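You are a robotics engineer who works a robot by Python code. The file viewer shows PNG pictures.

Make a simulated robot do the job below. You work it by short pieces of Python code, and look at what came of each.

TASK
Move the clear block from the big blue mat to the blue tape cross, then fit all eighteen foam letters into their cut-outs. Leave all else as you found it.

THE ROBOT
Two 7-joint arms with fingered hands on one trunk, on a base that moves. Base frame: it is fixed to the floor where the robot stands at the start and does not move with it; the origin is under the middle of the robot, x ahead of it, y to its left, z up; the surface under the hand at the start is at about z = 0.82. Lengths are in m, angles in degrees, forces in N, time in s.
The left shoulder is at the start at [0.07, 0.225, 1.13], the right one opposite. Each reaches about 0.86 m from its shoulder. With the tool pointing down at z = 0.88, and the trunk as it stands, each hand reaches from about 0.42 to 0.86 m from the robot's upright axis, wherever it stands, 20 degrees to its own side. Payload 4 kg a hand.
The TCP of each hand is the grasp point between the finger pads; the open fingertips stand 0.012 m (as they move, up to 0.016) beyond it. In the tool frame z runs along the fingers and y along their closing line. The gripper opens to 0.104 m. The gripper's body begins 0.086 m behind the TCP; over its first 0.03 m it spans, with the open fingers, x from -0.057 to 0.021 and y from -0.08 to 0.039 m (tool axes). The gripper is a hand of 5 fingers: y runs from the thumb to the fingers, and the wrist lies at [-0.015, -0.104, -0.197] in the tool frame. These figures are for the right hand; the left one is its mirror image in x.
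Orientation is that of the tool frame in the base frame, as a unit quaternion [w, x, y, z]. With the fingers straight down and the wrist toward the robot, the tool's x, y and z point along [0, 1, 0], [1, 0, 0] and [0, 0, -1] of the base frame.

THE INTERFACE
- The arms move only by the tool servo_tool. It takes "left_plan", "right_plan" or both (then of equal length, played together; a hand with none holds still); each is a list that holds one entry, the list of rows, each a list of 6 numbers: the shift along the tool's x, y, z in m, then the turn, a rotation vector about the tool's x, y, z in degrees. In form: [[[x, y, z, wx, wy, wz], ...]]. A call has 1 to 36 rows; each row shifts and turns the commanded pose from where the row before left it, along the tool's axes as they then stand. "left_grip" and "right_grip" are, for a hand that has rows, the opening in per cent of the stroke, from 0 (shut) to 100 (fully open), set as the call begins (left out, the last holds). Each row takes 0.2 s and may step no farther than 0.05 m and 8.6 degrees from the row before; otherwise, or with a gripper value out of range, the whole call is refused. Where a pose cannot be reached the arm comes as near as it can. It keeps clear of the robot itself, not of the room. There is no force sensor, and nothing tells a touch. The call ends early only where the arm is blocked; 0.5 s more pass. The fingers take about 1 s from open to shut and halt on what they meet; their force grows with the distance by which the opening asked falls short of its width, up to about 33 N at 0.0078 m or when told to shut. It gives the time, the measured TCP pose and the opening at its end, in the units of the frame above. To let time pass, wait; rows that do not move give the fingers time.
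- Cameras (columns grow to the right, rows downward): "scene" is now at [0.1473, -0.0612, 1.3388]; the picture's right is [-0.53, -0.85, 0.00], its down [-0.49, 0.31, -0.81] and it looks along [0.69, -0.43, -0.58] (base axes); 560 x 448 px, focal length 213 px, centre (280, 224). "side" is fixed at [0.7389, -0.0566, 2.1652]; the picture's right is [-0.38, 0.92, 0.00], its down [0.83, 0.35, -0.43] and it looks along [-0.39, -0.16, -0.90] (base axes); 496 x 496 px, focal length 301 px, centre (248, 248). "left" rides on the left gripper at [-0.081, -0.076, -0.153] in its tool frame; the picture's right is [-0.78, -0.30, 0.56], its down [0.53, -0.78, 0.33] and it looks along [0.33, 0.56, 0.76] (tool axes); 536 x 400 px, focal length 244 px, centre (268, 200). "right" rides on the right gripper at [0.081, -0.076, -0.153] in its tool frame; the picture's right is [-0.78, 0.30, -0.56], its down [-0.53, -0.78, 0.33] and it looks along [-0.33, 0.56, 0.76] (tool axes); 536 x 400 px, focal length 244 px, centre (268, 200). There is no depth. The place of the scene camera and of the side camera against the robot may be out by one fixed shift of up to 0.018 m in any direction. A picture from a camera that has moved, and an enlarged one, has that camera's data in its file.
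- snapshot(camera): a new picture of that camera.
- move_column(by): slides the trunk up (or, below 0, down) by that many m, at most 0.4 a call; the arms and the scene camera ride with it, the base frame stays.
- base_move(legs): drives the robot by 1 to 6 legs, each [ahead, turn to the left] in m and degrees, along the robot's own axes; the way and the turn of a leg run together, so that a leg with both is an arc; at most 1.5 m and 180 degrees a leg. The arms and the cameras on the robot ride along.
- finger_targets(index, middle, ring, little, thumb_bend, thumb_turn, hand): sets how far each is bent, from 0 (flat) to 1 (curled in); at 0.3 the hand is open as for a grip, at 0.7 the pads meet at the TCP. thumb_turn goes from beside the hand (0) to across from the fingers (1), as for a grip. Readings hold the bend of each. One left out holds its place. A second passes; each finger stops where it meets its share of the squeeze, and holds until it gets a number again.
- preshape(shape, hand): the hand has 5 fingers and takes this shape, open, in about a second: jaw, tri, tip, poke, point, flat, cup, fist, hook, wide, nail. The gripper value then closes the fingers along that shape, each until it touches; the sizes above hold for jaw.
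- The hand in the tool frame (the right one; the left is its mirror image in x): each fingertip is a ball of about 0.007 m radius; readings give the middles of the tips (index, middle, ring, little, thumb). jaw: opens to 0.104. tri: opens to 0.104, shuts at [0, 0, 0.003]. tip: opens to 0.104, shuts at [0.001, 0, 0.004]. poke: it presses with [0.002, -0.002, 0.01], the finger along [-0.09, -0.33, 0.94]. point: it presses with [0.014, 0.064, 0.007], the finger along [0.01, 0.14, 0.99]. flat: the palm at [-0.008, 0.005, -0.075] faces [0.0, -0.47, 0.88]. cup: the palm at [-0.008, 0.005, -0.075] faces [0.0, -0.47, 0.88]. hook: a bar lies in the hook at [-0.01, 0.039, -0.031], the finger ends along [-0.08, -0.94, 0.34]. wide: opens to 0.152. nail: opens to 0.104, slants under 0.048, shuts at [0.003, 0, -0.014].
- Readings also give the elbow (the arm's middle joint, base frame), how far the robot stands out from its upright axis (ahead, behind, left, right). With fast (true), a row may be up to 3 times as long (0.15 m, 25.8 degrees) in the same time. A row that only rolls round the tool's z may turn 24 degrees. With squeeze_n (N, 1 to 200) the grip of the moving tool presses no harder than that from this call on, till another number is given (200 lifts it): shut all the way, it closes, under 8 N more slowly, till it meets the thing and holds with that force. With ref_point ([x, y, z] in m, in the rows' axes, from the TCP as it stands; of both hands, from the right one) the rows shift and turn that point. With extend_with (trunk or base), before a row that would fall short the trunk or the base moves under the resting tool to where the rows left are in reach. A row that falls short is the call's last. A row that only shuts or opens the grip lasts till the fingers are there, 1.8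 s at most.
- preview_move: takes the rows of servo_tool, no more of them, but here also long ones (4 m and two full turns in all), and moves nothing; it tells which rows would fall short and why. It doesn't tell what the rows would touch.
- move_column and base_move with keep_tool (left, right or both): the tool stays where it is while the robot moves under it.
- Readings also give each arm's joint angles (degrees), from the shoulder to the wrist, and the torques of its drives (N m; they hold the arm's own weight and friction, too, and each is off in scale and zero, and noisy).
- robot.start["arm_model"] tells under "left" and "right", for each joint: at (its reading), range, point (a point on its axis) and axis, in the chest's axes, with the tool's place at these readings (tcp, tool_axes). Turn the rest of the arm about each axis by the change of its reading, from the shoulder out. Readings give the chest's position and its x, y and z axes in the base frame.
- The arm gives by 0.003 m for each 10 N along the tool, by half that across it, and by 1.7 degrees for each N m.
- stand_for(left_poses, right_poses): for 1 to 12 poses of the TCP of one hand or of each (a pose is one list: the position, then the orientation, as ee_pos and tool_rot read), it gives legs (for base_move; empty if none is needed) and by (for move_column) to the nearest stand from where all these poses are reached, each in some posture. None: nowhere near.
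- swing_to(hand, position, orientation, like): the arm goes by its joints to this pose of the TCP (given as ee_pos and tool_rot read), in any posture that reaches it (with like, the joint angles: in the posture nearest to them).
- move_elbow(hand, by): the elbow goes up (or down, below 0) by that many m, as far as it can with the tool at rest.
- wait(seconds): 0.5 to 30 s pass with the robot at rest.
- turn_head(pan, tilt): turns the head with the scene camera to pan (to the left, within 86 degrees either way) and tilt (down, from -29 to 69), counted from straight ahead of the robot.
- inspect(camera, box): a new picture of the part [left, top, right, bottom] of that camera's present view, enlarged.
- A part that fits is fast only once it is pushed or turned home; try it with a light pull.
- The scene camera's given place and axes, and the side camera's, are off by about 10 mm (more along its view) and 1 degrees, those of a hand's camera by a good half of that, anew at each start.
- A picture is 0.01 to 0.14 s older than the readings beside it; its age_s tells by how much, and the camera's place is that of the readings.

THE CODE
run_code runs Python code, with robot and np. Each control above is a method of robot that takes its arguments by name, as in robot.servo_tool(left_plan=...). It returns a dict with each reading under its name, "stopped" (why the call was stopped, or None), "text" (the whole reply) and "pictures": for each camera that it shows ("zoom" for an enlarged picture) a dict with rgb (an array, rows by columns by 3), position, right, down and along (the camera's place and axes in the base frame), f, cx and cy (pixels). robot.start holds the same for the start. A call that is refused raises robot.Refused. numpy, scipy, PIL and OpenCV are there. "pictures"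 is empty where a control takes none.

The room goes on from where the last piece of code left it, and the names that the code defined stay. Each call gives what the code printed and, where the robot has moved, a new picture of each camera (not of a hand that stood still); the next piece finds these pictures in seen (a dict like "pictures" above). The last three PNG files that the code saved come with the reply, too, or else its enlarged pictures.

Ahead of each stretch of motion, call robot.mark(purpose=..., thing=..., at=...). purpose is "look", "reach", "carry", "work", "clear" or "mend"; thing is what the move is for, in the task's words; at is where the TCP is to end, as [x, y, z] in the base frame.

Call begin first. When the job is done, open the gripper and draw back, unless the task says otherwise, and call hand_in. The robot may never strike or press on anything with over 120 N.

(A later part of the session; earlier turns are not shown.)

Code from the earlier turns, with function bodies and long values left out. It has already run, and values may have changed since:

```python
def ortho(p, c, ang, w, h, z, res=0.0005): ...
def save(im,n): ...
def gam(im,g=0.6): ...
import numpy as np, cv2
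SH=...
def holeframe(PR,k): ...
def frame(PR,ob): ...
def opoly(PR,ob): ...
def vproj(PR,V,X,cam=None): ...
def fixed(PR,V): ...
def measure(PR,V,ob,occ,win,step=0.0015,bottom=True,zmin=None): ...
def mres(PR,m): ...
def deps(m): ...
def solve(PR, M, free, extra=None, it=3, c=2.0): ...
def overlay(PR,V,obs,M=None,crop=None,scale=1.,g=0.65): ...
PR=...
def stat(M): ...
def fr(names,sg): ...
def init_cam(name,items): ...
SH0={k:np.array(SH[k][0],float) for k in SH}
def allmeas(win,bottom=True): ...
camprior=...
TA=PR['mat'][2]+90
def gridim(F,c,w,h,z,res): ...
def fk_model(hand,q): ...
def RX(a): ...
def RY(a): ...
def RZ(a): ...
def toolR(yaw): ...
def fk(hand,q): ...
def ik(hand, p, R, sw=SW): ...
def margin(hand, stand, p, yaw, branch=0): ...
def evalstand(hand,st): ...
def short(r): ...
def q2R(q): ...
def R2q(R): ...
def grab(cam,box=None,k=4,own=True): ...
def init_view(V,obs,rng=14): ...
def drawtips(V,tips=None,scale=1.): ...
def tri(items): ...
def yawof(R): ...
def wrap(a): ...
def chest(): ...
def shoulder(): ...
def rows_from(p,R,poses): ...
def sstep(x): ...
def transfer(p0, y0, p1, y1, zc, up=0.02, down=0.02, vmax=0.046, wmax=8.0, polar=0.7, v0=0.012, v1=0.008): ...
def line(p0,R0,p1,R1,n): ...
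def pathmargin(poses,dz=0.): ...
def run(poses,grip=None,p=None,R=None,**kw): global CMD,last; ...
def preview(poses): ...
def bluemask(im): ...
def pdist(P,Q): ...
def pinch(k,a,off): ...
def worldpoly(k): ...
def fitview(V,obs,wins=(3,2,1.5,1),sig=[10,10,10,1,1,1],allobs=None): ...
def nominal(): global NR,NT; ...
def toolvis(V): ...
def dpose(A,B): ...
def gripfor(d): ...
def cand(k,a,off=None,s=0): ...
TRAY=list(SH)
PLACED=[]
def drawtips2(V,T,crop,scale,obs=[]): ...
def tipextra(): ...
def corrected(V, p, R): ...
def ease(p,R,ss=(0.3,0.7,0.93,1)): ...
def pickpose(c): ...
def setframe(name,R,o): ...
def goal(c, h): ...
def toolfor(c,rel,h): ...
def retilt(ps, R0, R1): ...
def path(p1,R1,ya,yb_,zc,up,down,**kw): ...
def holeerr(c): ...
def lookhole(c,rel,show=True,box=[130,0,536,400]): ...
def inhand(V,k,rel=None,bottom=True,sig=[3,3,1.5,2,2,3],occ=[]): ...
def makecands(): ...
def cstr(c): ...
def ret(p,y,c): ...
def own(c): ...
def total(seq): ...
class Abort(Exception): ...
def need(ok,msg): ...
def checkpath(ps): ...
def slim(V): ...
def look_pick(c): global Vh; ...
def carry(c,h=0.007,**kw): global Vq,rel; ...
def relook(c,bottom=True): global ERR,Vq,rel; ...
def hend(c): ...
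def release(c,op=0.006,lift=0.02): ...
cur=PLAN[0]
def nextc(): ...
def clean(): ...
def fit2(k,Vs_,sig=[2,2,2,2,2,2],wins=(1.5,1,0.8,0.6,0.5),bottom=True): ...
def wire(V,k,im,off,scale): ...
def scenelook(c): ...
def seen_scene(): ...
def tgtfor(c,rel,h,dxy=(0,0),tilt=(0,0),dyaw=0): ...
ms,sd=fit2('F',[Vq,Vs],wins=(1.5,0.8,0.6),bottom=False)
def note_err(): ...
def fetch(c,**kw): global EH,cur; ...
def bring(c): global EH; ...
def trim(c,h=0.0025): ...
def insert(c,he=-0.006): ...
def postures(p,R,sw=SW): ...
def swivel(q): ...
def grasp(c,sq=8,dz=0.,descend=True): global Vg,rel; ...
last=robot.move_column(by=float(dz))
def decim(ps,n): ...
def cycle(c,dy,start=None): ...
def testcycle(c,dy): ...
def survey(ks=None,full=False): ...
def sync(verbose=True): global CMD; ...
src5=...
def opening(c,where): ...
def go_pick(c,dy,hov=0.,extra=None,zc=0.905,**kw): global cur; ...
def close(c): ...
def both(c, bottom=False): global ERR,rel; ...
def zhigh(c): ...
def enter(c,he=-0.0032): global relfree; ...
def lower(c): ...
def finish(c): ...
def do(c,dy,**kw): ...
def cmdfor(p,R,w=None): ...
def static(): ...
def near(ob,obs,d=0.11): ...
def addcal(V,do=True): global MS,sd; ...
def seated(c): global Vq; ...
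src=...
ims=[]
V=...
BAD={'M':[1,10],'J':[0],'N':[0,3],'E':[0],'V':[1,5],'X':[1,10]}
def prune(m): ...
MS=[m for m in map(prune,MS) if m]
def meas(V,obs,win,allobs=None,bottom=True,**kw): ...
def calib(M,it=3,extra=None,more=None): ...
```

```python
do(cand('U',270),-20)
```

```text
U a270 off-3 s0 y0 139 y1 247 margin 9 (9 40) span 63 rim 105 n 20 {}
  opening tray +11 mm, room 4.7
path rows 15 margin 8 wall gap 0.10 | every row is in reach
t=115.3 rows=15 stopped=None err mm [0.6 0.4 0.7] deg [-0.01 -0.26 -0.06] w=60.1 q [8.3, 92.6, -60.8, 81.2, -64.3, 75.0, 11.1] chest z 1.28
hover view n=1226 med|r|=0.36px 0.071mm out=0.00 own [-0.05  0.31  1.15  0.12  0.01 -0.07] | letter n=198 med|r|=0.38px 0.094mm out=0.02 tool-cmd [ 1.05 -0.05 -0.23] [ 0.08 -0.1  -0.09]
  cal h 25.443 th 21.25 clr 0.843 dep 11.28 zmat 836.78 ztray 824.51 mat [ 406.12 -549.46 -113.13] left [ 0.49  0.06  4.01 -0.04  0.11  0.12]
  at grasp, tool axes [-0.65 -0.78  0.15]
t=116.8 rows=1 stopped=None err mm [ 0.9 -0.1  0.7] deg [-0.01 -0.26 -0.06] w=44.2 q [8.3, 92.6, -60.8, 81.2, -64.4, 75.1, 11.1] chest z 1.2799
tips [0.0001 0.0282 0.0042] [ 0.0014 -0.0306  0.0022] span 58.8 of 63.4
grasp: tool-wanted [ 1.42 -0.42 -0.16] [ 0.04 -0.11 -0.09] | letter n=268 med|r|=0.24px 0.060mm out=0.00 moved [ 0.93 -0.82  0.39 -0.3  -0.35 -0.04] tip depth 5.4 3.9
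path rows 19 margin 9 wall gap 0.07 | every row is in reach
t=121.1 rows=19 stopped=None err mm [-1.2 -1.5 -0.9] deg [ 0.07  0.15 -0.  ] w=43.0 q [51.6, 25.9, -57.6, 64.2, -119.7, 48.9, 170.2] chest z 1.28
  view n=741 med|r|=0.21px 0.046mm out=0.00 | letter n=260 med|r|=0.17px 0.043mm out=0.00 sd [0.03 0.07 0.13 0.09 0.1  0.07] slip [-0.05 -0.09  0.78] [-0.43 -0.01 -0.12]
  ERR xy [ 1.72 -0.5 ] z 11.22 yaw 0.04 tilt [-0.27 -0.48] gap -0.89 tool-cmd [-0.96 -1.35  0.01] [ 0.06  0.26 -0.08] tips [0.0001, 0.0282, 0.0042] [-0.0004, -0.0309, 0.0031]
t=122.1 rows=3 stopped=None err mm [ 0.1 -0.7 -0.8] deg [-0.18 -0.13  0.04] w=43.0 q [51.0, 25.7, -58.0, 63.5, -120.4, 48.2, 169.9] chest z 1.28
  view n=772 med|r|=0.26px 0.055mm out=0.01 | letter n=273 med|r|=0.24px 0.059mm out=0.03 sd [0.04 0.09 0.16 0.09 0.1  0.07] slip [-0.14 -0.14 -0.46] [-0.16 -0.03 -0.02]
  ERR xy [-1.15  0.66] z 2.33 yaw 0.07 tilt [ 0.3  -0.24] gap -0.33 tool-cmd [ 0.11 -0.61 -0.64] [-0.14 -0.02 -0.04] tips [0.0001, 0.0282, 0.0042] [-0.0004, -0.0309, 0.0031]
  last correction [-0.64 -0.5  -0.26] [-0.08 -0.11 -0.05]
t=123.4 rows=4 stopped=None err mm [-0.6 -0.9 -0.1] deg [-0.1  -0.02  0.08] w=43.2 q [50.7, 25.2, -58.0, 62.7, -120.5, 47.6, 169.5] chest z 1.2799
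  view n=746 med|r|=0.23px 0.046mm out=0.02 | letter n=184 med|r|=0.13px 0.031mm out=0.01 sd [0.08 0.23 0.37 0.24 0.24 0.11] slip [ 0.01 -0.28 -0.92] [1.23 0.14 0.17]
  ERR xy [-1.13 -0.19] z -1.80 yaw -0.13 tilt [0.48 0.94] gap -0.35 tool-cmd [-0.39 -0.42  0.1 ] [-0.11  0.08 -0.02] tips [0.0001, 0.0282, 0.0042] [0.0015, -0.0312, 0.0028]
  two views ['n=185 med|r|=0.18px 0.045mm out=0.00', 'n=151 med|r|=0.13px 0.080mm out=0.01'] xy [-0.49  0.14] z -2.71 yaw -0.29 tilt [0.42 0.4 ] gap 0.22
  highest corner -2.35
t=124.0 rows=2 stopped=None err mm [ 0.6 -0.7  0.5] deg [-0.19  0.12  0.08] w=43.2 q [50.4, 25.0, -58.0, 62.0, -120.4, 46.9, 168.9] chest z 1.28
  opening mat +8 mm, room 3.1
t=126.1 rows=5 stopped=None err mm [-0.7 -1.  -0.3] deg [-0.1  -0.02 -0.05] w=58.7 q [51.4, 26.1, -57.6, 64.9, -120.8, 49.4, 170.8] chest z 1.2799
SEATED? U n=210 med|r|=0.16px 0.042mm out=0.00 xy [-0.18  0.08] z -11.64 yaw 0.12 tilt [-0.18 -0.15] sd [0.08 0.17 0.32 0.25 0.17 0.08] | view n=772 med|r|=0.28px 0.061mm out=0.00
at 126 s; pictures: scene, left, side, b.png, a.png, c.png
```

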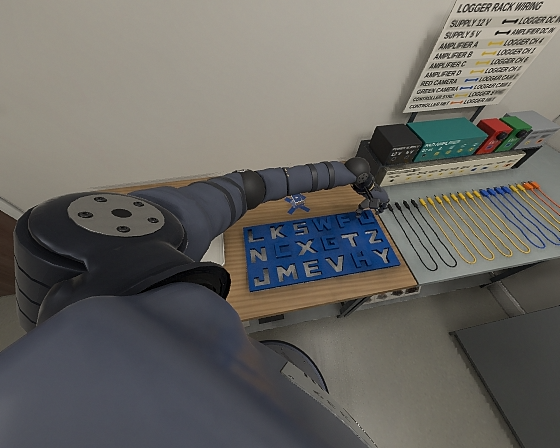

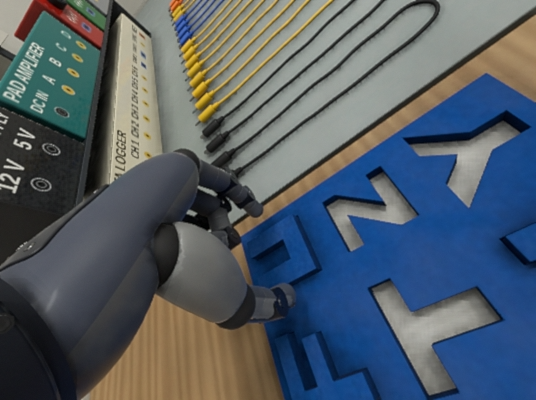

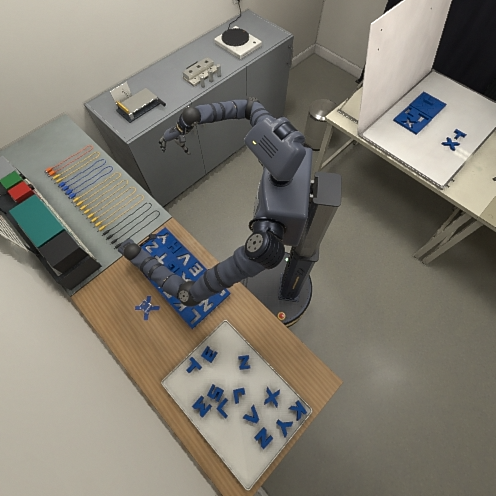

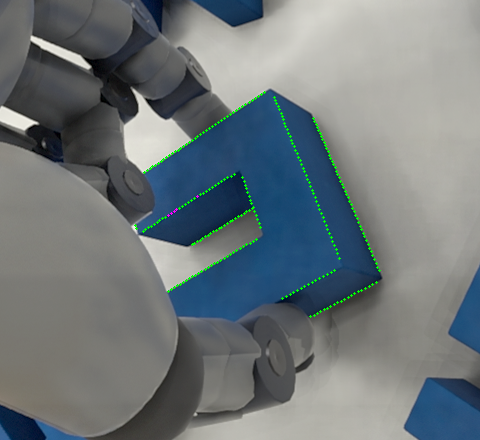

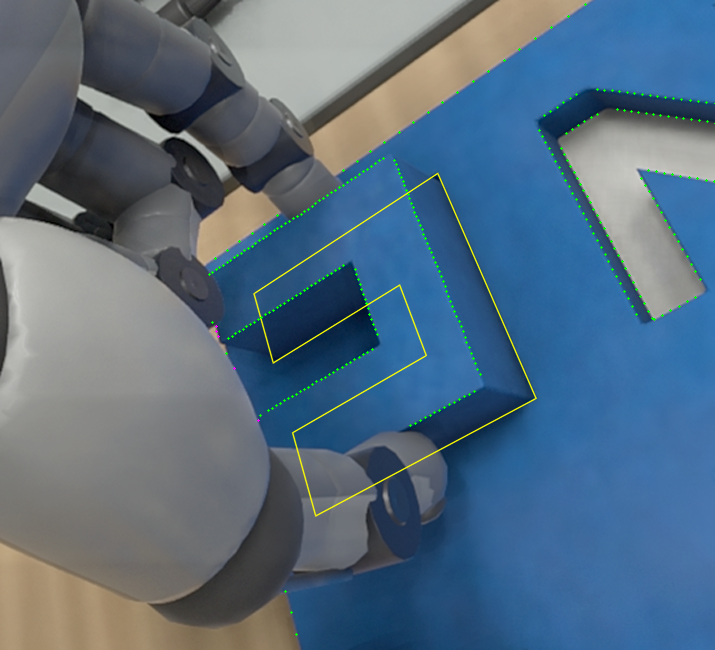

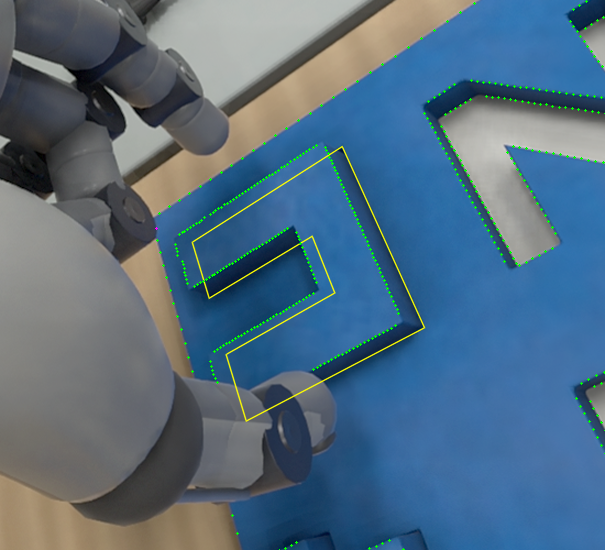

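```python
sync(); OKS=survey(); print(last['left_joint angles'],swivel(last['left_joint angles']))
```

```text
sync [-0.1   0.25 -0.09] [ 0.01   0.003 -0.031] rms 0.71 tip dev 0.71
OK  M a270 off1 s0 y0 -110 y1 -113 margin 8 (18 12) span 71 rim 55 n 16 {} dy 4 19 15 
OK  T a270 off0 s0 y0 69 y1 -113 margin 14 (14 52) span 30 rim 21 n 27 {} dy -177 24 26 
OK  L a180 off-18.5 s0 y0 -19 y1 -203 margin 29 (41 42) span 65 rim 82 n 27 {} dy 94 20 26 
OK  S a90 off0 s180 y0 175 y1 247 margin 14 (14 40) span 60 rim 95 n 15 {'M': 3.6} dy -72 19 14 
OK  N a0 off18 s180 y0 -24 y1 -203 margin 24 (41 38) span 65 rim 85 n 26 {} dy 89 24 25 
OK  N a0 off-18 s180 y0 -24 y1 -203 margin 26 (36 40) span 65 rim 49 n 26 {} dy 89 25 25 
OK  J a180 off15.3 s0 y0 -146 y1 -203 margin 14 (16 28) span 65 rim 147 n 15 {} dy -32 20 14 
OK  E a0 off-3 s0 y0 -100 y1 -23 margin 6 (33 12) span 65 rim 17 n 14 {} dy 14 16 13 
OK  E a270 off0 s0 y0 170 y1 247 margin 15 (28 19) span 57 rim 45 n 14 {} dy -76 16 13 
OK  Y a0 off0 s0 y0 79 y1 -23 margin 14 (33 23) span 52 rim 21 n 28 {} dy -168 25 27 
OK  Y a270 off-14 s0 y0 -11 y1 -113 margin 34 (40 48) span 30 rim 53 n 28 {} dy 102 25 27 
OK  X a180 off0 s0 y0 -80 y1 -203 margin 18 (22 45) span 38 rim 55 n 20 {} dy 33 23 19 
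OK  X a180 off0 s180 y0 -80 y1 -23 margin 11 (22 22) span 38 rim 55 n 19 {} dy 33 23 18 
OK  X a270 off0 s0 y0 10 y1 -113 margin 17 (24 28) span 41 rim 47 n 20 {} dy 123 23 19 
OK  X a270 off0 s180 y0 10 y1 -293 margin 12 (24 12) span 41 rim 47 n 42 {} dy 123 23 40 
OK  Z a0 off0 s0 y0 29 y1 -23 margin 10 (14 29) span 65 rim 33 n 21 {} dy -217 29 20 
OK  Z a180 off0 s180 y0 -151 y1 -23 margin 13 (14 29) span 65 rim 33 n 21 {} dy -37 19 20 
OK  Z a270 off20 s0 y0 -61 y1 -113 margin 26 (26 50) span 58 rim 41 n 21 {} dy 53 19 20 
OK  Z a270 off-20 s0 y0 -61 y1 -113 margin 20 (20 51) span 58 rim 17 n 20 {} dy 53 19 20 
OK  K a270 off0 s0 y0 -31 y1 -113 margin 27 (30 33) span 42 rim -6 n 19 {} dy 82 26 18 
[51.4, 26.1, -57.6, 64.9, -120.8, 49.4, 170.8] 60.786151969714716
at 126 s; pictures: scene, side
```

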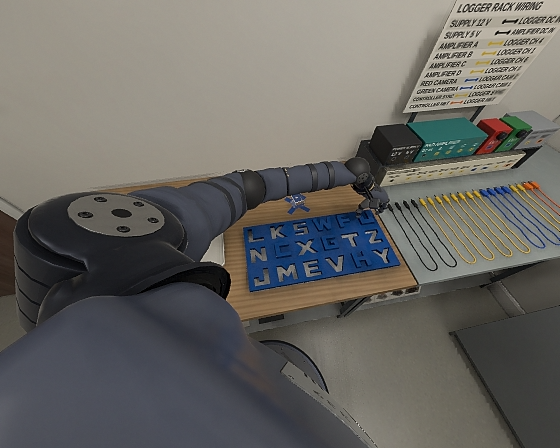

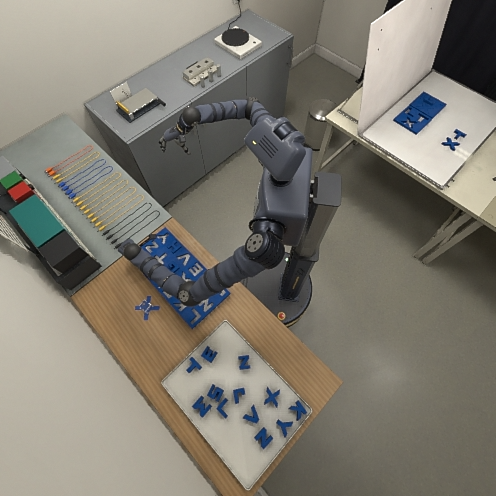

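```python
do(cand('M',270),4)
```

```text
M a270 off1 s0 y0 -110 y1 -113 margin 8 (18 12) span 71 rim 55 n 16 {}
  opening tray +11 mm, room 4.6
path rows 20 margin 13 wall gap 0.06 | every row is in reach
t=130.6 rows=20 stopped=None err mm [ 1.7 -0.6  0.6] deg [-0.11  0.02 -0.09] w=67.3 q [-5.5, 81.5, -52.9, 34.4, -0.9, 68.2, 57.3] chest z 1.2803
hover view n=1015 med|r|=0.28px 0.063mm out=0.01 own [-0.66  1.   -0.24 -0.1   0.11 -0.01] | letter n=199 med|r|=0.29px 0.071mm out=0.01 tool-cmd [ 1.21 -0.02  0.57] [-0.06 -0.02 -0.02]
  cal h 25.441 th 21.27 clr 0.845 dep 11.28 zmat 836.99 ztray 824.70 mat [ 406.04 -549.4  -113.15] left [ 0.42  0.02  3.91 -0.01  0.12  0.13]
  at grasp, tool axes [ 1.22 -0.36 -0.29]
t=132.1 rows=1 stopped=None err mm [ 1.6 -0.8  0.3] deg [-0.02 -0.11 -0.09] w=52.6 q [-5.4, 81.4, -53.0, 34.4, -1.0, 68.1, 57.4] chest z 1.2803
tips [-0.0004  0.0328  0.0043] [ 0.0002 -0.034   0.0026] span 66.8 of 71.2
grasp: tool-wanted [ 1.22 -0.23 -0.53] [ 0.06  0.13 -0.02] | letter n=281 med|r|=0.22px 0.054mm out=0.01 moved [-0.28 -0.61 -0.39  0.   -0.04 -0.4 ] tip depth 5.3 3.6
path rows 15 margin 7 wall gap 0.08 | every row is in reach
t=136.4 rows=15 stopped=None err mm [ 1.4 -0.3 -1.2] deg [-0.13  0.09 -0.18] w=52.1 q [-19.3, 62.0, -21.8, 134.4, 31.5, -46.3, 16.0] chest z 1.2791
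  view n=2002 med|r|=0.21px 0.088mm out=0.01 | letter n=268 med|r|=0.14px 0.034mm out=0.02 sd [0.03 0.07 0.11 0.07 0.11 0.06] slip [-0.37  0.12  0.14] [-0.06 -0.39 -1.17]
  ERR xy [-0.03  0.55] z 11.45 yaw 0.97 tilt [-0.43 -0.15] gap -0.18 tool-cmd [ 1.07 -0.24 -0.41] [-0.07  0.07 -0.2 ] tips [-0.0004, 0.0328, 0.0043] [-0.0007, -0.0338, 0.0032]
t=137.5 rows=3 stopped=None err mm [-0.7  0.9 -0.7] deg [ 0.15  0.02 -0.15] w=51.7 q [-18.8, 61.0, -23.3, 133.3, 30.7, -46.0, 14.7] chest z 1.2791
  view n=2038 med|r|=0.22px 0.090mm out=0.02 | letter n=274 med|r|=0.17px 0.043mm out=0.03 sd [0.03 0.07 0.11 0.08 0.11 0.06] slip [ 0.15  0.   -0.04] [-0.02  0.16  0.36]
  ERR xy [-0.69 -1.21] z 2.38 yaw -0.24 tilt [0.16 0.16] gap -0.51 tool-cmd [ 0.02  0.91 -0.57] [ 0.1  -0.   -0.08] tips [-0.0004, 0.0328, 0.0043] [-0.0007, -0.0338, 0.0032]
  last correction [ 0.43 -0.64 -0.06] [ 0.06 -0.03  0.29]
t=138.6 rows=4 stopped=None err mm [-0.4  0.4  0.2] deg [-0.02  0.07  0.26] w=51.5 q [-18.6, 60.1, -23.7, 132.4, 30.2, -46.0, 14.6] chest z 1.2791
  view n=2065 med|r|=0.24px 0.093mm out=0.01 | letter n=206 med|r|=0.11px 0.026mm out=0.01 sd [0.06 0.17 0.26 0.19 0.13 0.07] slip [ 0.01 -0.11 -0.11] [ 0.21 -0.16  0.08]
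  ERR xy [ 0.44 -0.34] z -2.40 yaw 0.17 tilt [-0.03  0.41] gap 0.26 tool-cmd [-0.08 -0.01  0.18] [0.08 0.03 0.12] tips [-0.0004, 0.0328, 0.0043] [0.0, -0.0336, 0.0031]
  highest corner -2.19
t=139.3 rows=2 stopped=None err mm [-0.8 -0.7  0.9] deg [ 0.18 -0.09  0.04] w=51.5 q [-18.6, 59.7, -24.1, 131.7, 29.9, -45.5, 14.2] chest z 1.2791
  opening mat +8 mm, room 3.1
t=141.3 rows=5 stopped=None err mm [-1.7 -0.8  0.7] deg [ 0.07 -0.06  0.04] w=68.5 q [-18.5, 61.6, -22.4, 134.9, 31.2, -47.6, 15.9] chest z 1.279
SEATED? M n=222 med|r|=0.09px 0.025mm out=0.00 xy [0.2  0.44] z -11.29 yaw 0.02 tilt [0.04 0.06] sd [0.06 0.14 0.26 0.21 0.16 0.09] | view n=1874 med|r|=0.20px 0.087mm out=0.01
at 141 s; pictures: scene, left, side, b.png, a.png, c.png
```

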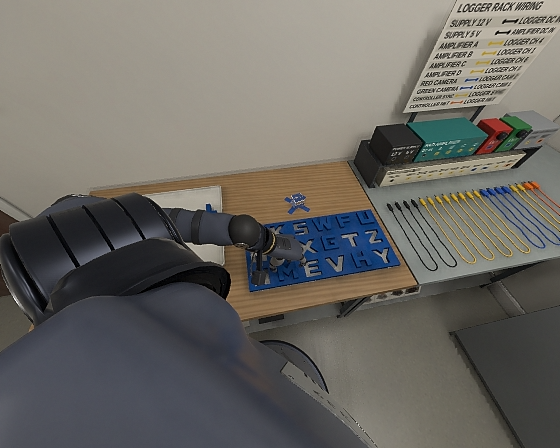

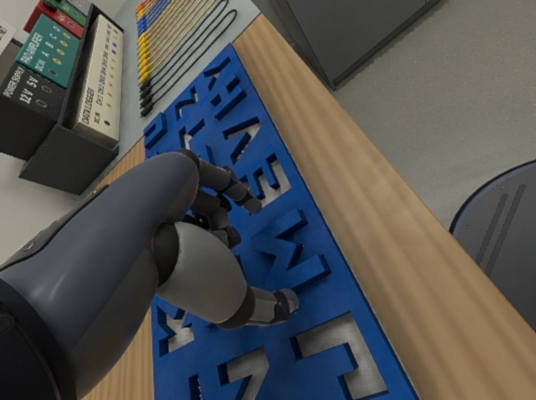

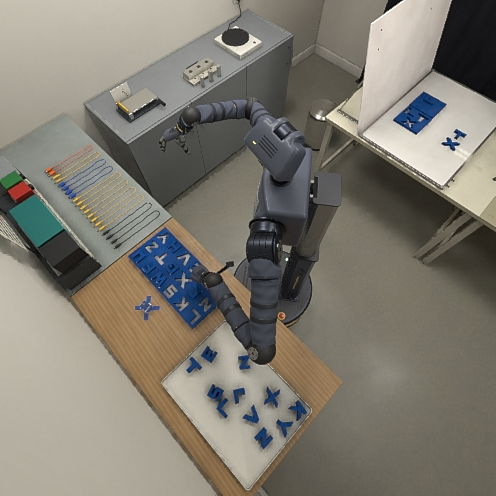

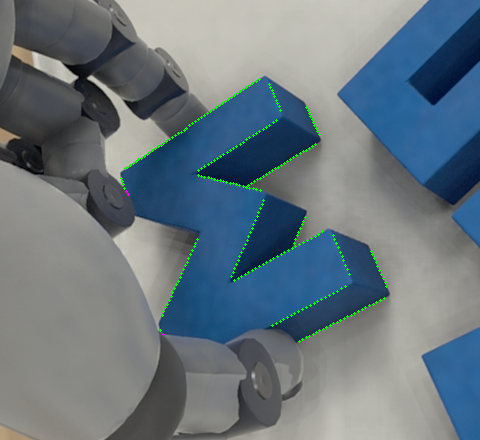

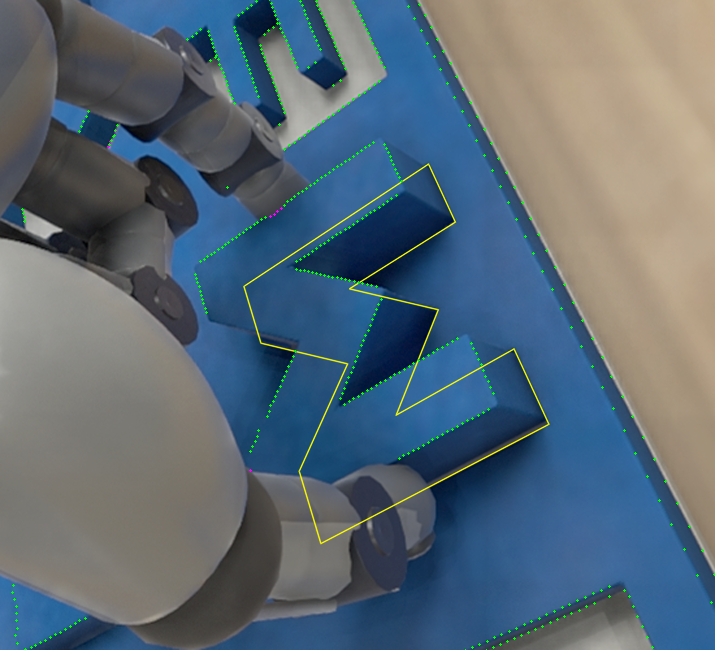

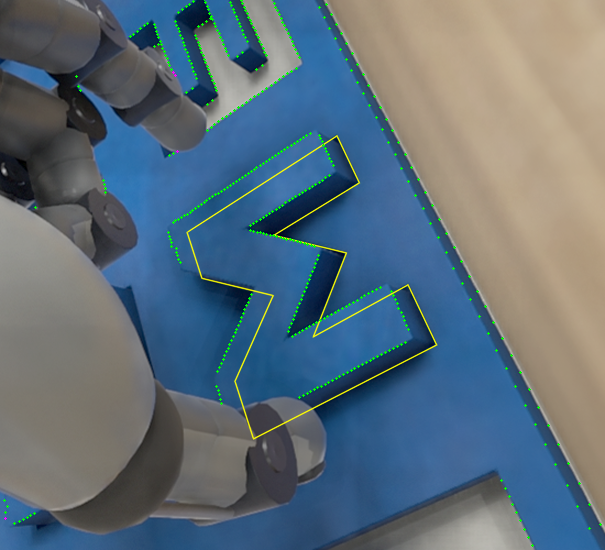

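```python
sync(); OKS=survey(); print(last['left_joint angles'],swivel(last['left_joint angles']))
```

```text
sync [-0.04  0.2  -0.13] [ 0.017 -0.048  0.003] rms 0.80 tip dev 0.70
OK  T a0 off0 s0 y0 159 y1 337 margin 20 (20 29) span 66 rim 38 n 26 {} dy -87 14 25 
OK  T a180 off0 s0 y0 -21 y1 -203 margin 22 (32 22) span 66 rim 38 n 27 {} dy 93 14 26 
OK  T a270 off0 s0 y0 69 y1 -113 margin 14 (14 52) span 30 rim 21 n 27 {} dy 183 25 26 
OK  L a180 off-18.5 s0 y0 -19 y1 -203 margin 29 (41 42) span 65 rim 82 n 27 {} dy 94 15 26 
OK  S a90 off0 s180 y0 175 y1 247 margin 14 (14 40) span 60 rim 95 n 15 {'M': 3.6} dy -71 14 14 
OK  S a270 off0 s0 y0 -5 y1 -113 margin 28 (38 40) span 60 rim 95 n 18 {'M': 3.6} dy 109 16 17 
OK  N a90 off0 s0 y0 66 y1 -293 margin 19 (39 19) span 63 rim 32 n 49 {} dy 179 24 47 
OK  N a90 off0 s180 y0 66 y1 -113 margin 12 (39 19) span 63 rim 32 n 26 {} dy 179 24 25 
OK  N a0 off18 s180 y0 -24 y1 -203 margin 24 (41 38) span 65 rim 85 n 26 {} dy 89 18 25 
OK  N a0 off-18 s180 y0 -24 y1 -203 margin 26 (36 40) span 65 rim 49 n 26 {} dy 89 19 25 
OK  V a180 off0 s0 y0 69 y1 -203 margin 23 (31 48) span 41 rim 110 n 38 {} dy 182 25 36 
OK  J a180 off15.3 s0 y0 -146 y1 -203 margin 14 (16 28) span 65 rim 147 n 15 {} dy -32 14 14 
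OK  E a0 off-3 s0 y0 -100 y1 -23 margin 6 (33 12) span 65 rim 17 n 14 {} dy 14 10 13 
OK  E a90 off0 s0 y0 -10 y1 -293 margin 14 (19 24) span 57 rim 45 n 39 {} dy 104 15 38 
OK  E a270 off0 s0 y0 170 y1 247 margin 15 (28 19) span 57 rim 45 n 14 {} dy -76 12 13 
OK  Y a0 off0 s0 y0 79 y1 -23 margin 14 (33 23) span 52 rim 21 n 28 {} dy 193 26 27 
OK  Y a270 off-14 s0 y0 -11 y1 -113 margin 34 (40 48) span 30 rim 53 n 28 {} dy 103 18 27 
OK  X a180 off0 s0 y0 -80 y1 -203 margin 18 (22 45) span 38 rim 55 n 20 {} dy 33 16 19 
OK  X a180 off0 s180 y0 -80 y1 -23 margin 11 (22 22) span 38 rim 55 n 19 {} dy 33 16 18 
OK  X a270 off0 s0 y0 10 y1 -113 margin 17 (24 28) span 41 rim 47 n 20 {} dy 123 18 19 
OK  X a270 off0 s180 y0 10 y1 -293 margin 12 (24 12) span 41 rim 47 n 42 {} dy 123 18 40 
OK  Z a0 off0 s0 y0 29 y1 -23 margin 10 (14 29) span 65 rim 33 n 21 {} dy 143 20 20 
OK  Z a180 off0 s180 y0 -151 y1 -23 margin 13 (14 29) span 65 rim 33 n 21 {} dy -37 12 20 
OK  Z a270 off20 s0 y0 -61 y1 -113 margin 26 (26 50) span 58 rim 41 n 21 {} dy 53 12 20 
OK  Z a270 off-20 s0 y0 -61 y1 -113 margin 20 (20 51) span 58 rim 17 n 20 {} dy 53 12 20 
OK  K a270 off0 s0 y0 -31 y1 -113 margin 27 (30 33) span 42 rim -6 n 19 {} dy 82 19 18 
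[-18.5, 61.6, -22.4, 134.9, 31.2, -47.6, 15.9] 78.38876048458101
at 141 s; pictures: scene, side
```

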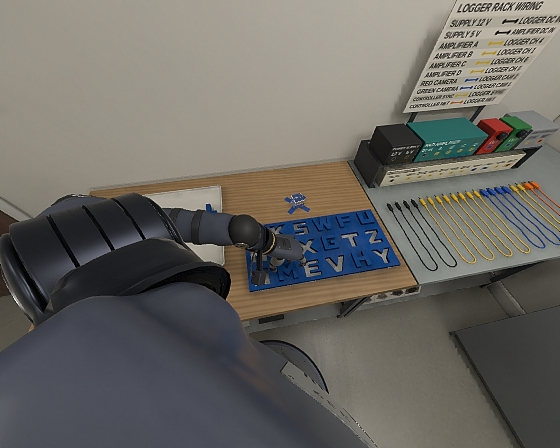

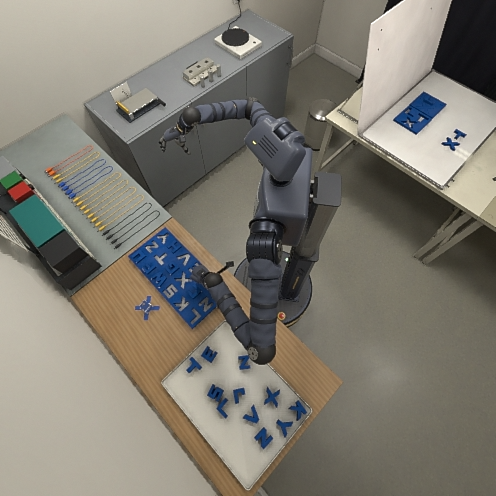

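```python
do(cand('E',0),14)
```

```text
E a0 off-3 s0 y0 -100 y1 -23 margin 6 (33 12) span 65 rim 17 n 14 {}
  opening tray +11 mm, room 4.7
path rows 11 margin 7 wall gap 0.24 | every row is in reach
t=144.3 rows=11 stopped=None err mm [ 0.3 -0.7 -1.1] deg [ 0.11 -0.01  0.06] w=62.9 q [58.3, 105.5, -118.7, 100.0, 7.4, 18.0, 55.6] chest z 1.2815
hover view n=886 med|r|=0.20px 0.059mm out=0.02 own [-0.17  0.98 -0.77  0.01  0.04 -0.09] | letter n=232 med|r|=0.28px 0.069mm out=0.03 tool-cmd [ 0.31 -0.67 -0.31] [ 0.02 -0.1  -0.01]
  cal h 25.438 th 21.27 clr 0.844 dep 11.28 zmat 837.03 ztray 824.72 mat [ 406.05 -549.4  -113.16] left [ 0.46  0.02  3.96 -0.01  0.13  0.14]
  at grasp, tool axes [0.41 0.56 0.34]
t=145.8 rows=1 stopped=None err mm [ 0.1 -0.5 -0.9] deg [ 0.1  -0.12  0.06] w=46.4 q [58.2, 105.6, -118.6, 100.1, 7.4, 17.9, 55.7] chest z 1.2815
tips [0.0001 0.0294 0.0037] [ 0.0004 -0.0318  0.0032] span 61.2 of 64.8
grasp: tool-wanted [ 0.03  0.1  -0.44] [-0.    0.05  0.15] | letter n=304 med|r|=0.13px 0.032mm out=0.00 moved [-0.21  0.08  0.5   0.53  0.12 -0.23] tip depth 5.3 5.3
path rows 13 margin 7 wall gap 0.24 | every row is in reach
t=148.9 rows=13 stopped=None err mm [1.1 0.  1.3] deg [-0.2   0.09  0.07] w=45.2 q [54.2, 35.3, -97.3, 122.0, 27.4, -113.5, 141.0] chest z 1.2819
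  view n=1820 med|r|=0.22px 0.071mm out=0.01 | letter n=305 med|r|=0.13px 0.031mm out=0.06 sd [0.07 0.04 0.11 0.12 0.09 0.07] slip [-0.15  0.02  0.47] [-0.57  0.1  -0.17]
  ERR xy [0.05 0.46] z 12.32 yaw 0.14 tilt [ 0.52 -0.01] gap 0.33 tool-cmd [0.26 0.01 0.78] [-0.08  0.08 -0.03] tips [0.0001, 0.0294, 0.0037] [0.0004, -0.0318, 0.0032]
t=149.8 rows=3 stopped=None err mm [ 1.4 -0.5  0.3] deg [ 0.07 -0.07  0.06] w=45.2 q [53.4, 35.3, -97.6, 120.7, 26.8, -111.9, 140.7] chest z 1.2819
  view n=1734 med|r|=0.22px 0.067mm out=0.00 | letter n=316 med|r|=0.18px 0.045mm out=0.08 sd [0.07 0.04 0.11 0.12 0.09 0.07] slip [-0.02 -0.04 -0.05] [ 0.18  0.   -0.05]
  ERR xy [-0.12  0.29] z 2.11 yaw 0.15 tilt [-0.18  0.23] gap 0.49 tool-cmd [ 0.65 -0.09  0.35] [ 0.13 -0.    0.06] tips [0.0001, 0.0294, 0.0037] [0.0004, -0.0318, 0.0032]
  last correction [-0.15 -0.03 -0.17] [ 0.08 -0.04 -0.11]
t=150.8 rows=4 stopped=None err mm [-0.3 -1.4  0.5] deg [-0.08  0.06  0.01] w=45.2 q [52.9, 34.9, -97.9, 119.8, 26.2, -111.3, 140.8] chest z 1.2819
  view n=1687 med|r|=0.23px 0.069mm out=0.00 | letter n=243 med|r|=0.14px 0.035mm out=0.00 sd [0.15 0.07 0.23 0.13 0.2  0.08] slip [-0.01  0.02  0.  ] [-0.13  0.38  0.1 ]
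  ERR xy [ 0.73 -0.68] z -3.36 yaw 0.03 tilt [-0.06  0.56] gap 0.10 tool-cmd [-0.53 -0.53  0.36] [0.01 0.05 0.16] tips [0.0001, 0.0294, 0.0037] [0.0004, -0.0318, 0.0032]
  highest corner -3.10
t=151.4 rows=2 stopped=None err mm [-0.3  0.9 -0.8] deg [-0.08  0.06  0.17] w=45.2 q [52.5, 34.9, -98.1, 119.3, 25.7, -110.8, 140.8] chest z 1.2819
  opening mat +8 mm, room 3.2
t=153.4 rows=5 stopped=None err mm [1.3 0.5 0.4] deg [-0.08  0.06  0.01] w=58.3 q [54.7, 35.5, -97.4, 122.4, 28.3, -113.2, 141.2] chest z 1.2813
SEATED? E n=260 med|r|=0.12px 0.033mm out=0.00 xy [-0.31 -0.82] z -10.86 yaw -0.04 tilt [-0.41 -0.07] sd [0.14 0.06 0.24 0.14 0.2  0.08] | view n=1774 med|r|=0.22px 0.066mm out=0.00
at 153 s; pictures: scene, left, side, b.png, a.png, c.png
```

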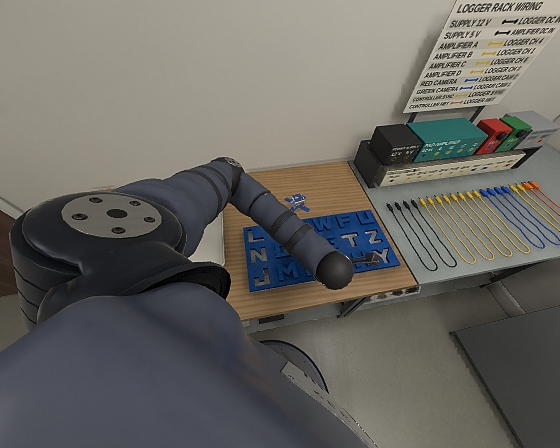

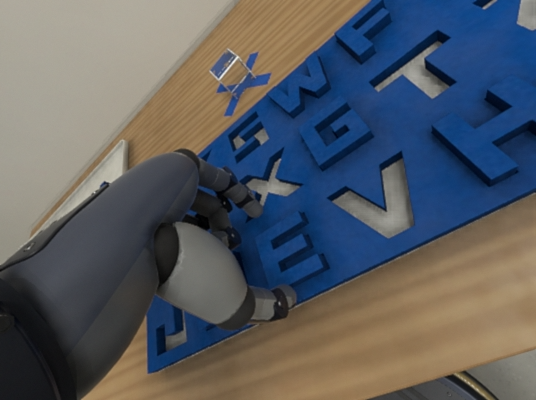

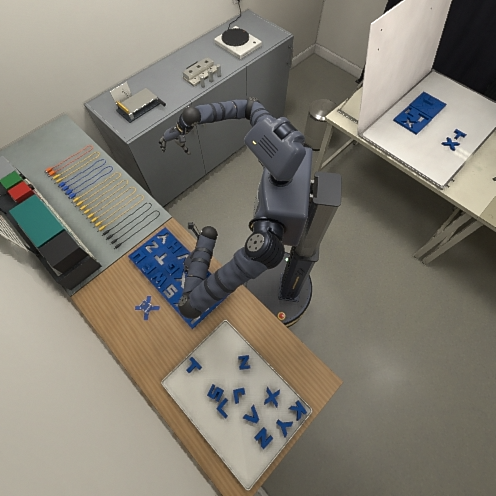

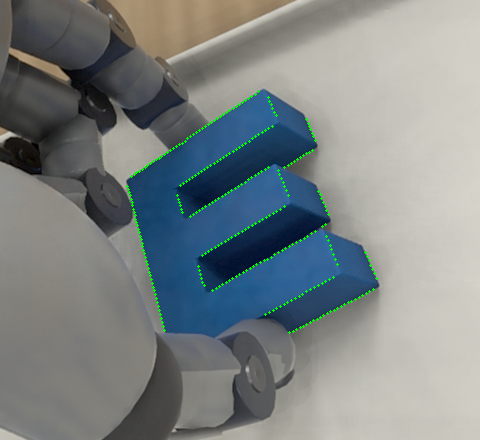

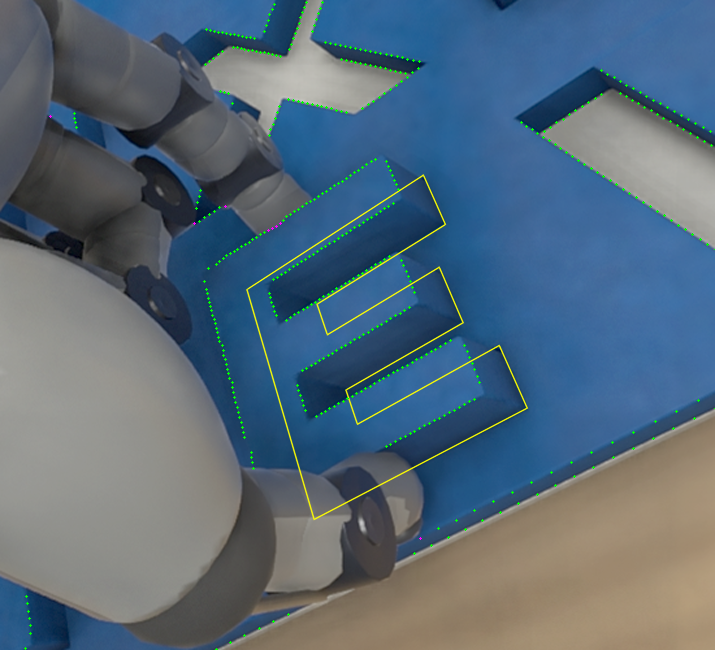

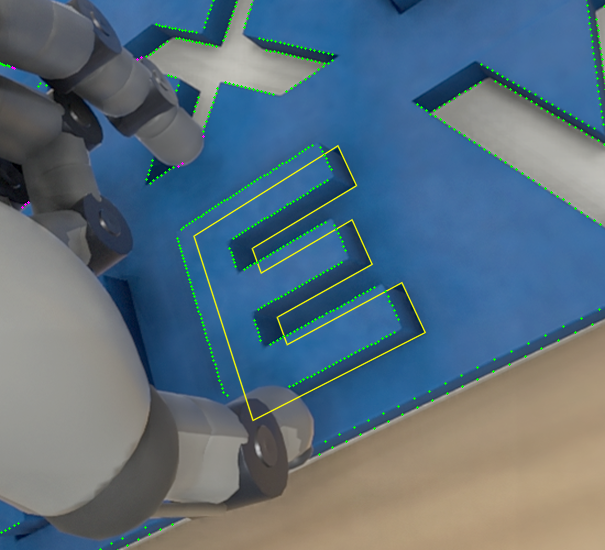

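```python
sync(False); do(cand('L',180),4)
```

```text
L a180 off-18.5 s0 y0 -19 y1 -203 margin 29 (41 42) span 65 rim 82 n 27 {}
  opening tray +11 mm, room 4.6
path rows 17 margin 14 wall gap 0.12 | every row is in reach
t=157.3 rows=17 stopped=None err mm [-0.8  1.1 -1.1] deg [-0.12 -0.23  0.18] w=59.8 q [73.4, 115.0, -132.3, 94.3, 3.3, -17.5, 117.5] chest z 1.2791
hover view n=696 med|r|=0.20px 0.045mm out=0.00 own [ 0.72  0.03 -0.69  0.03  0.03  0.03] | letter n=135 med|r|=0.16px 0.041mm out=0.00 tool-cmd [-0.76 -0.33 -0.4 ] [-0.02 -0.08  0.06]
  cal h 25.434 th 21.27 clr 0.846 dep 11.27 zmat 836.98 ztray 824.67 mat [ 405.96 -549.37 -113.16] left [ 0.55 -0.01  4.04 -0.02  0.14  0.15]
  at grasp, tool axes [-0.42 -0.55  0.36]
t=158.6 rows=1 stopped=None err mm [-0.7  0.8 -1. ] deg [-0.12 -0.23  0.02] w=45.2 q [73.4, 115.0, -132.3, 94.3, 3.4, -17.5, 117.4] chest z 1.2791
tips [-0.0004  0.0286  0.0042] [ 0.0004 -0.0323  0.0034] span 60.9 of 64.8
grasp: tool-wanted [-0.63 -0.49  0.07] [-0.07 -0.29  0.07] | letter n=192 med|r|=0.06px 0.015mm out=0.00 moved [-0.44 -0.12  0.12 -0.02 -0.15 -0.  ] tip depth 5.1 4.4
path rows 26 margin 29 wall gap 0.12 | every row is in reach
t=164.2 rows=26 stopped=None err mm [ 1.5 -0.7  0.5] deg [0.06 0.09 0.26] w=45.8 q [57.2, 76.1, -89.8, 92.9, -63.8, 75.0, 58.0] chest z 1.2833
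  view n=742 med|r|=0.19px 0.066mm out=0.01 | letter n=180 med|r|=0.27px 0.069mm out=0.02 sd [0.25 0.08 0.32 0.19 0.21 0.12] slip [-0.29  0.23 -1.2 ] [ 1.12  0.83 -0.08]
  ERR xy [1.15 2.09] z 13.58 yaw 0.27 tilt [ 1.04 -0.87] gap -1.42 tool-cmd [ 1.27 -1.77  0.37] [-0.01  0.09  0.19] tips [-0.0004, 0.0286, 0.0042] [0.0004, -0.0323, 0.0034]
t=165.2 rows=3 stopped=None err mm [-0.2 -0.2 -0.8] deg [-0.13  0.01 -0.05] w=45.2 q [56.2, 74.5, -90.3, 91.0, -63.6, 75.1, 56.9] chest z 1.2833
  view n=707 med|r|=0.19px 0.067mm out=0.01 | letter n=191 med|r|=0.25px 0.063mm out=0.05 sd [0.18 0.07 0.25 0.17 0.19 0.12] slip [-0.59 -0.57  0.11] [-0.37 -0.21 -1.17]
  ERR xy [-0.72 -0.54] z 1.67 yaw 0.96 tilt [-0.19  0.05] gap -0.29 tool-cmd [ 0.42 -1.29 -0.41] [-0.25  0.01 -0.03] tips [-0.0004, 0.0286, 0.0042] [-0.0005, -0.0318, 0.0023]
  last correction [ 0.17 -0.79 -0.31] [-0.09 -0.02 -1.04]
t=166.3 rows=4 stopped=None err mm [ 0.1 -1.6  0.3] deg [-0.05  0.05  0.23] w=45.4 q [55.8, 73.7, -90.4, 90.1, -63.9, 75.1, 56.1] chest z 1.2833
  view n=674 med|r|=0.20px 0.066mm out=0.01 | letter n=129 med|r|=0.35px 0.089mm out=0.02 sd [0.39 0.16 0.51 0.37 0.37 0.19] slip [1.15 1.32 0.89] [ 3.56  2.92 -2.27]
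  ERR xy [ 2.25 -0.53] z -4.32 yaw 2.42 tilt [ 3.31 -2.89] gap -2.46 tool-cmd [ 0.24 -1.33 -0.4 ] [-0.13  0.07  0.2 ] tips [-0.0004, 0.0286, 0.0042] [-0.0005, -0.0318, 0.0023]
  two views ['n=128 med|r|=0.36px 0.092mm out=0.03', 'n=67 med|r|=0.75px 0.420mm out=0.01'] xy [1.1  0.39] z -2.95 yaw 2.22 tilt [ 3.31 -2.14] gap -1.23
  highest corner -1.94
Traceback (most recent call last):
  File "code64", line 1, in <module>
    sync(False); do(cand('L',180),4)
                 ~~^^^^^^^^^^^^^^^^^
Abort: not entered
at 166 s; pictures: scene, left, side, b.png, a.png
```

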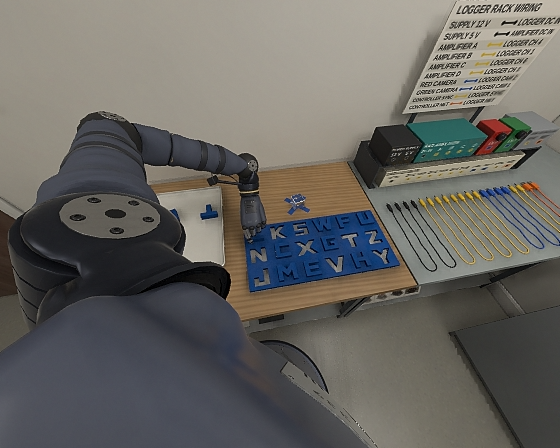

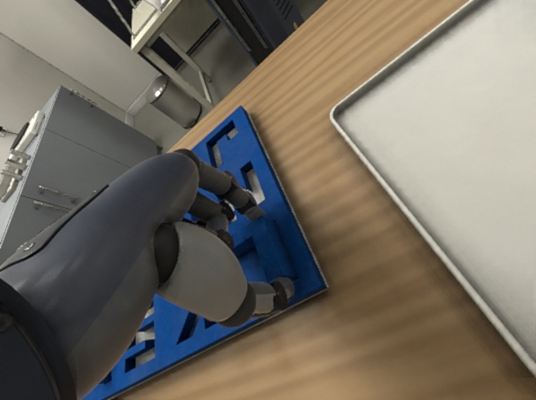

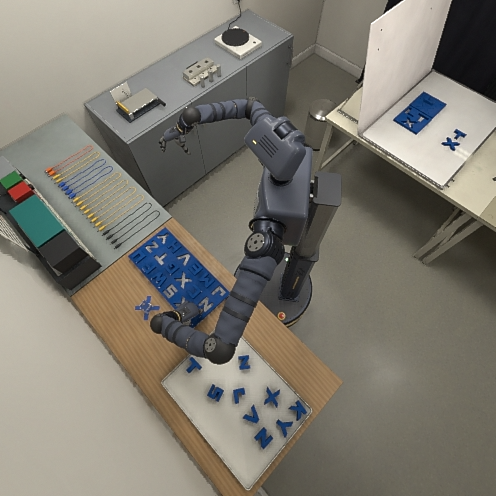

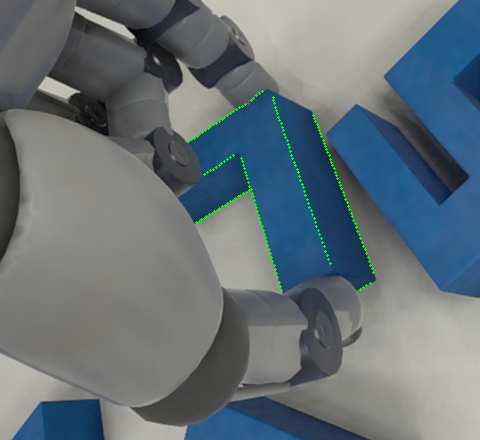

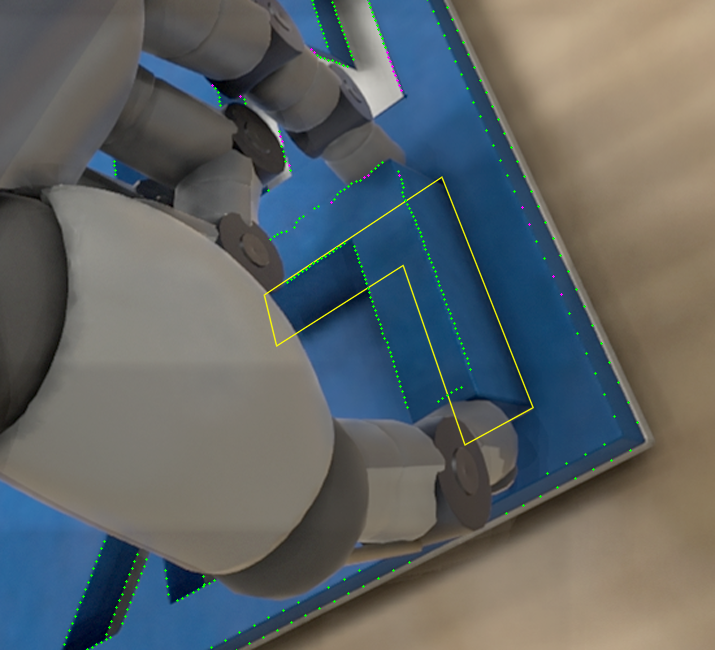

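```python
def stretch(im):
    g=im.astype('f4'); lo,hi=np.percentile(g[...,2],[1,92]); return (np.clip((g-lo*0.3)/(hi-lo*0.3),0,1)**0.9*255).astype('u1')
V6=grab('left',[215,190,320,320],6); V6['own']=Vq['own']
T=toolvis(Vq); setframe('fL',T[1]@relfree[0],T[0]+T[1]@relfree[1]); print(holeerr(cur))
a=stretch(V6['rgb']); b=wire(V6,'L',np.ascontiguousarray(a.copy()),0,1.)
save(np.hstack([a,b]),'a.png')
Vs,M=scenelook(cur); q=vproj(PR,Vs,holeframe(PR,'L')[1]).astype(int); im=overlay(PR,Vs,[('H','L')],crop=[q[0]-90,q[1]-90,q[0]+90,q[1]+90],scale=3.5); im0=overlay(PR,Vs,[],crop=[q[0]-90,q[1]-90,q[0]+90,q[1]+90],scale=3.5)
save(np.hstack([im0,wire(Vs,'L',im,q-90,3.5)]),'b.png')
```

```text
{'xy': array([ 0.06, -0.5 ]), 'z': np.float64(-3.5), 'zlo': np.float64(-3.59), 'yaw': np.float64(0.14), 'tilt': array([-0.23,  0.06]), 'gap': np.float64(0.28)}
at 166 s; pictures: a.png, b.png
```

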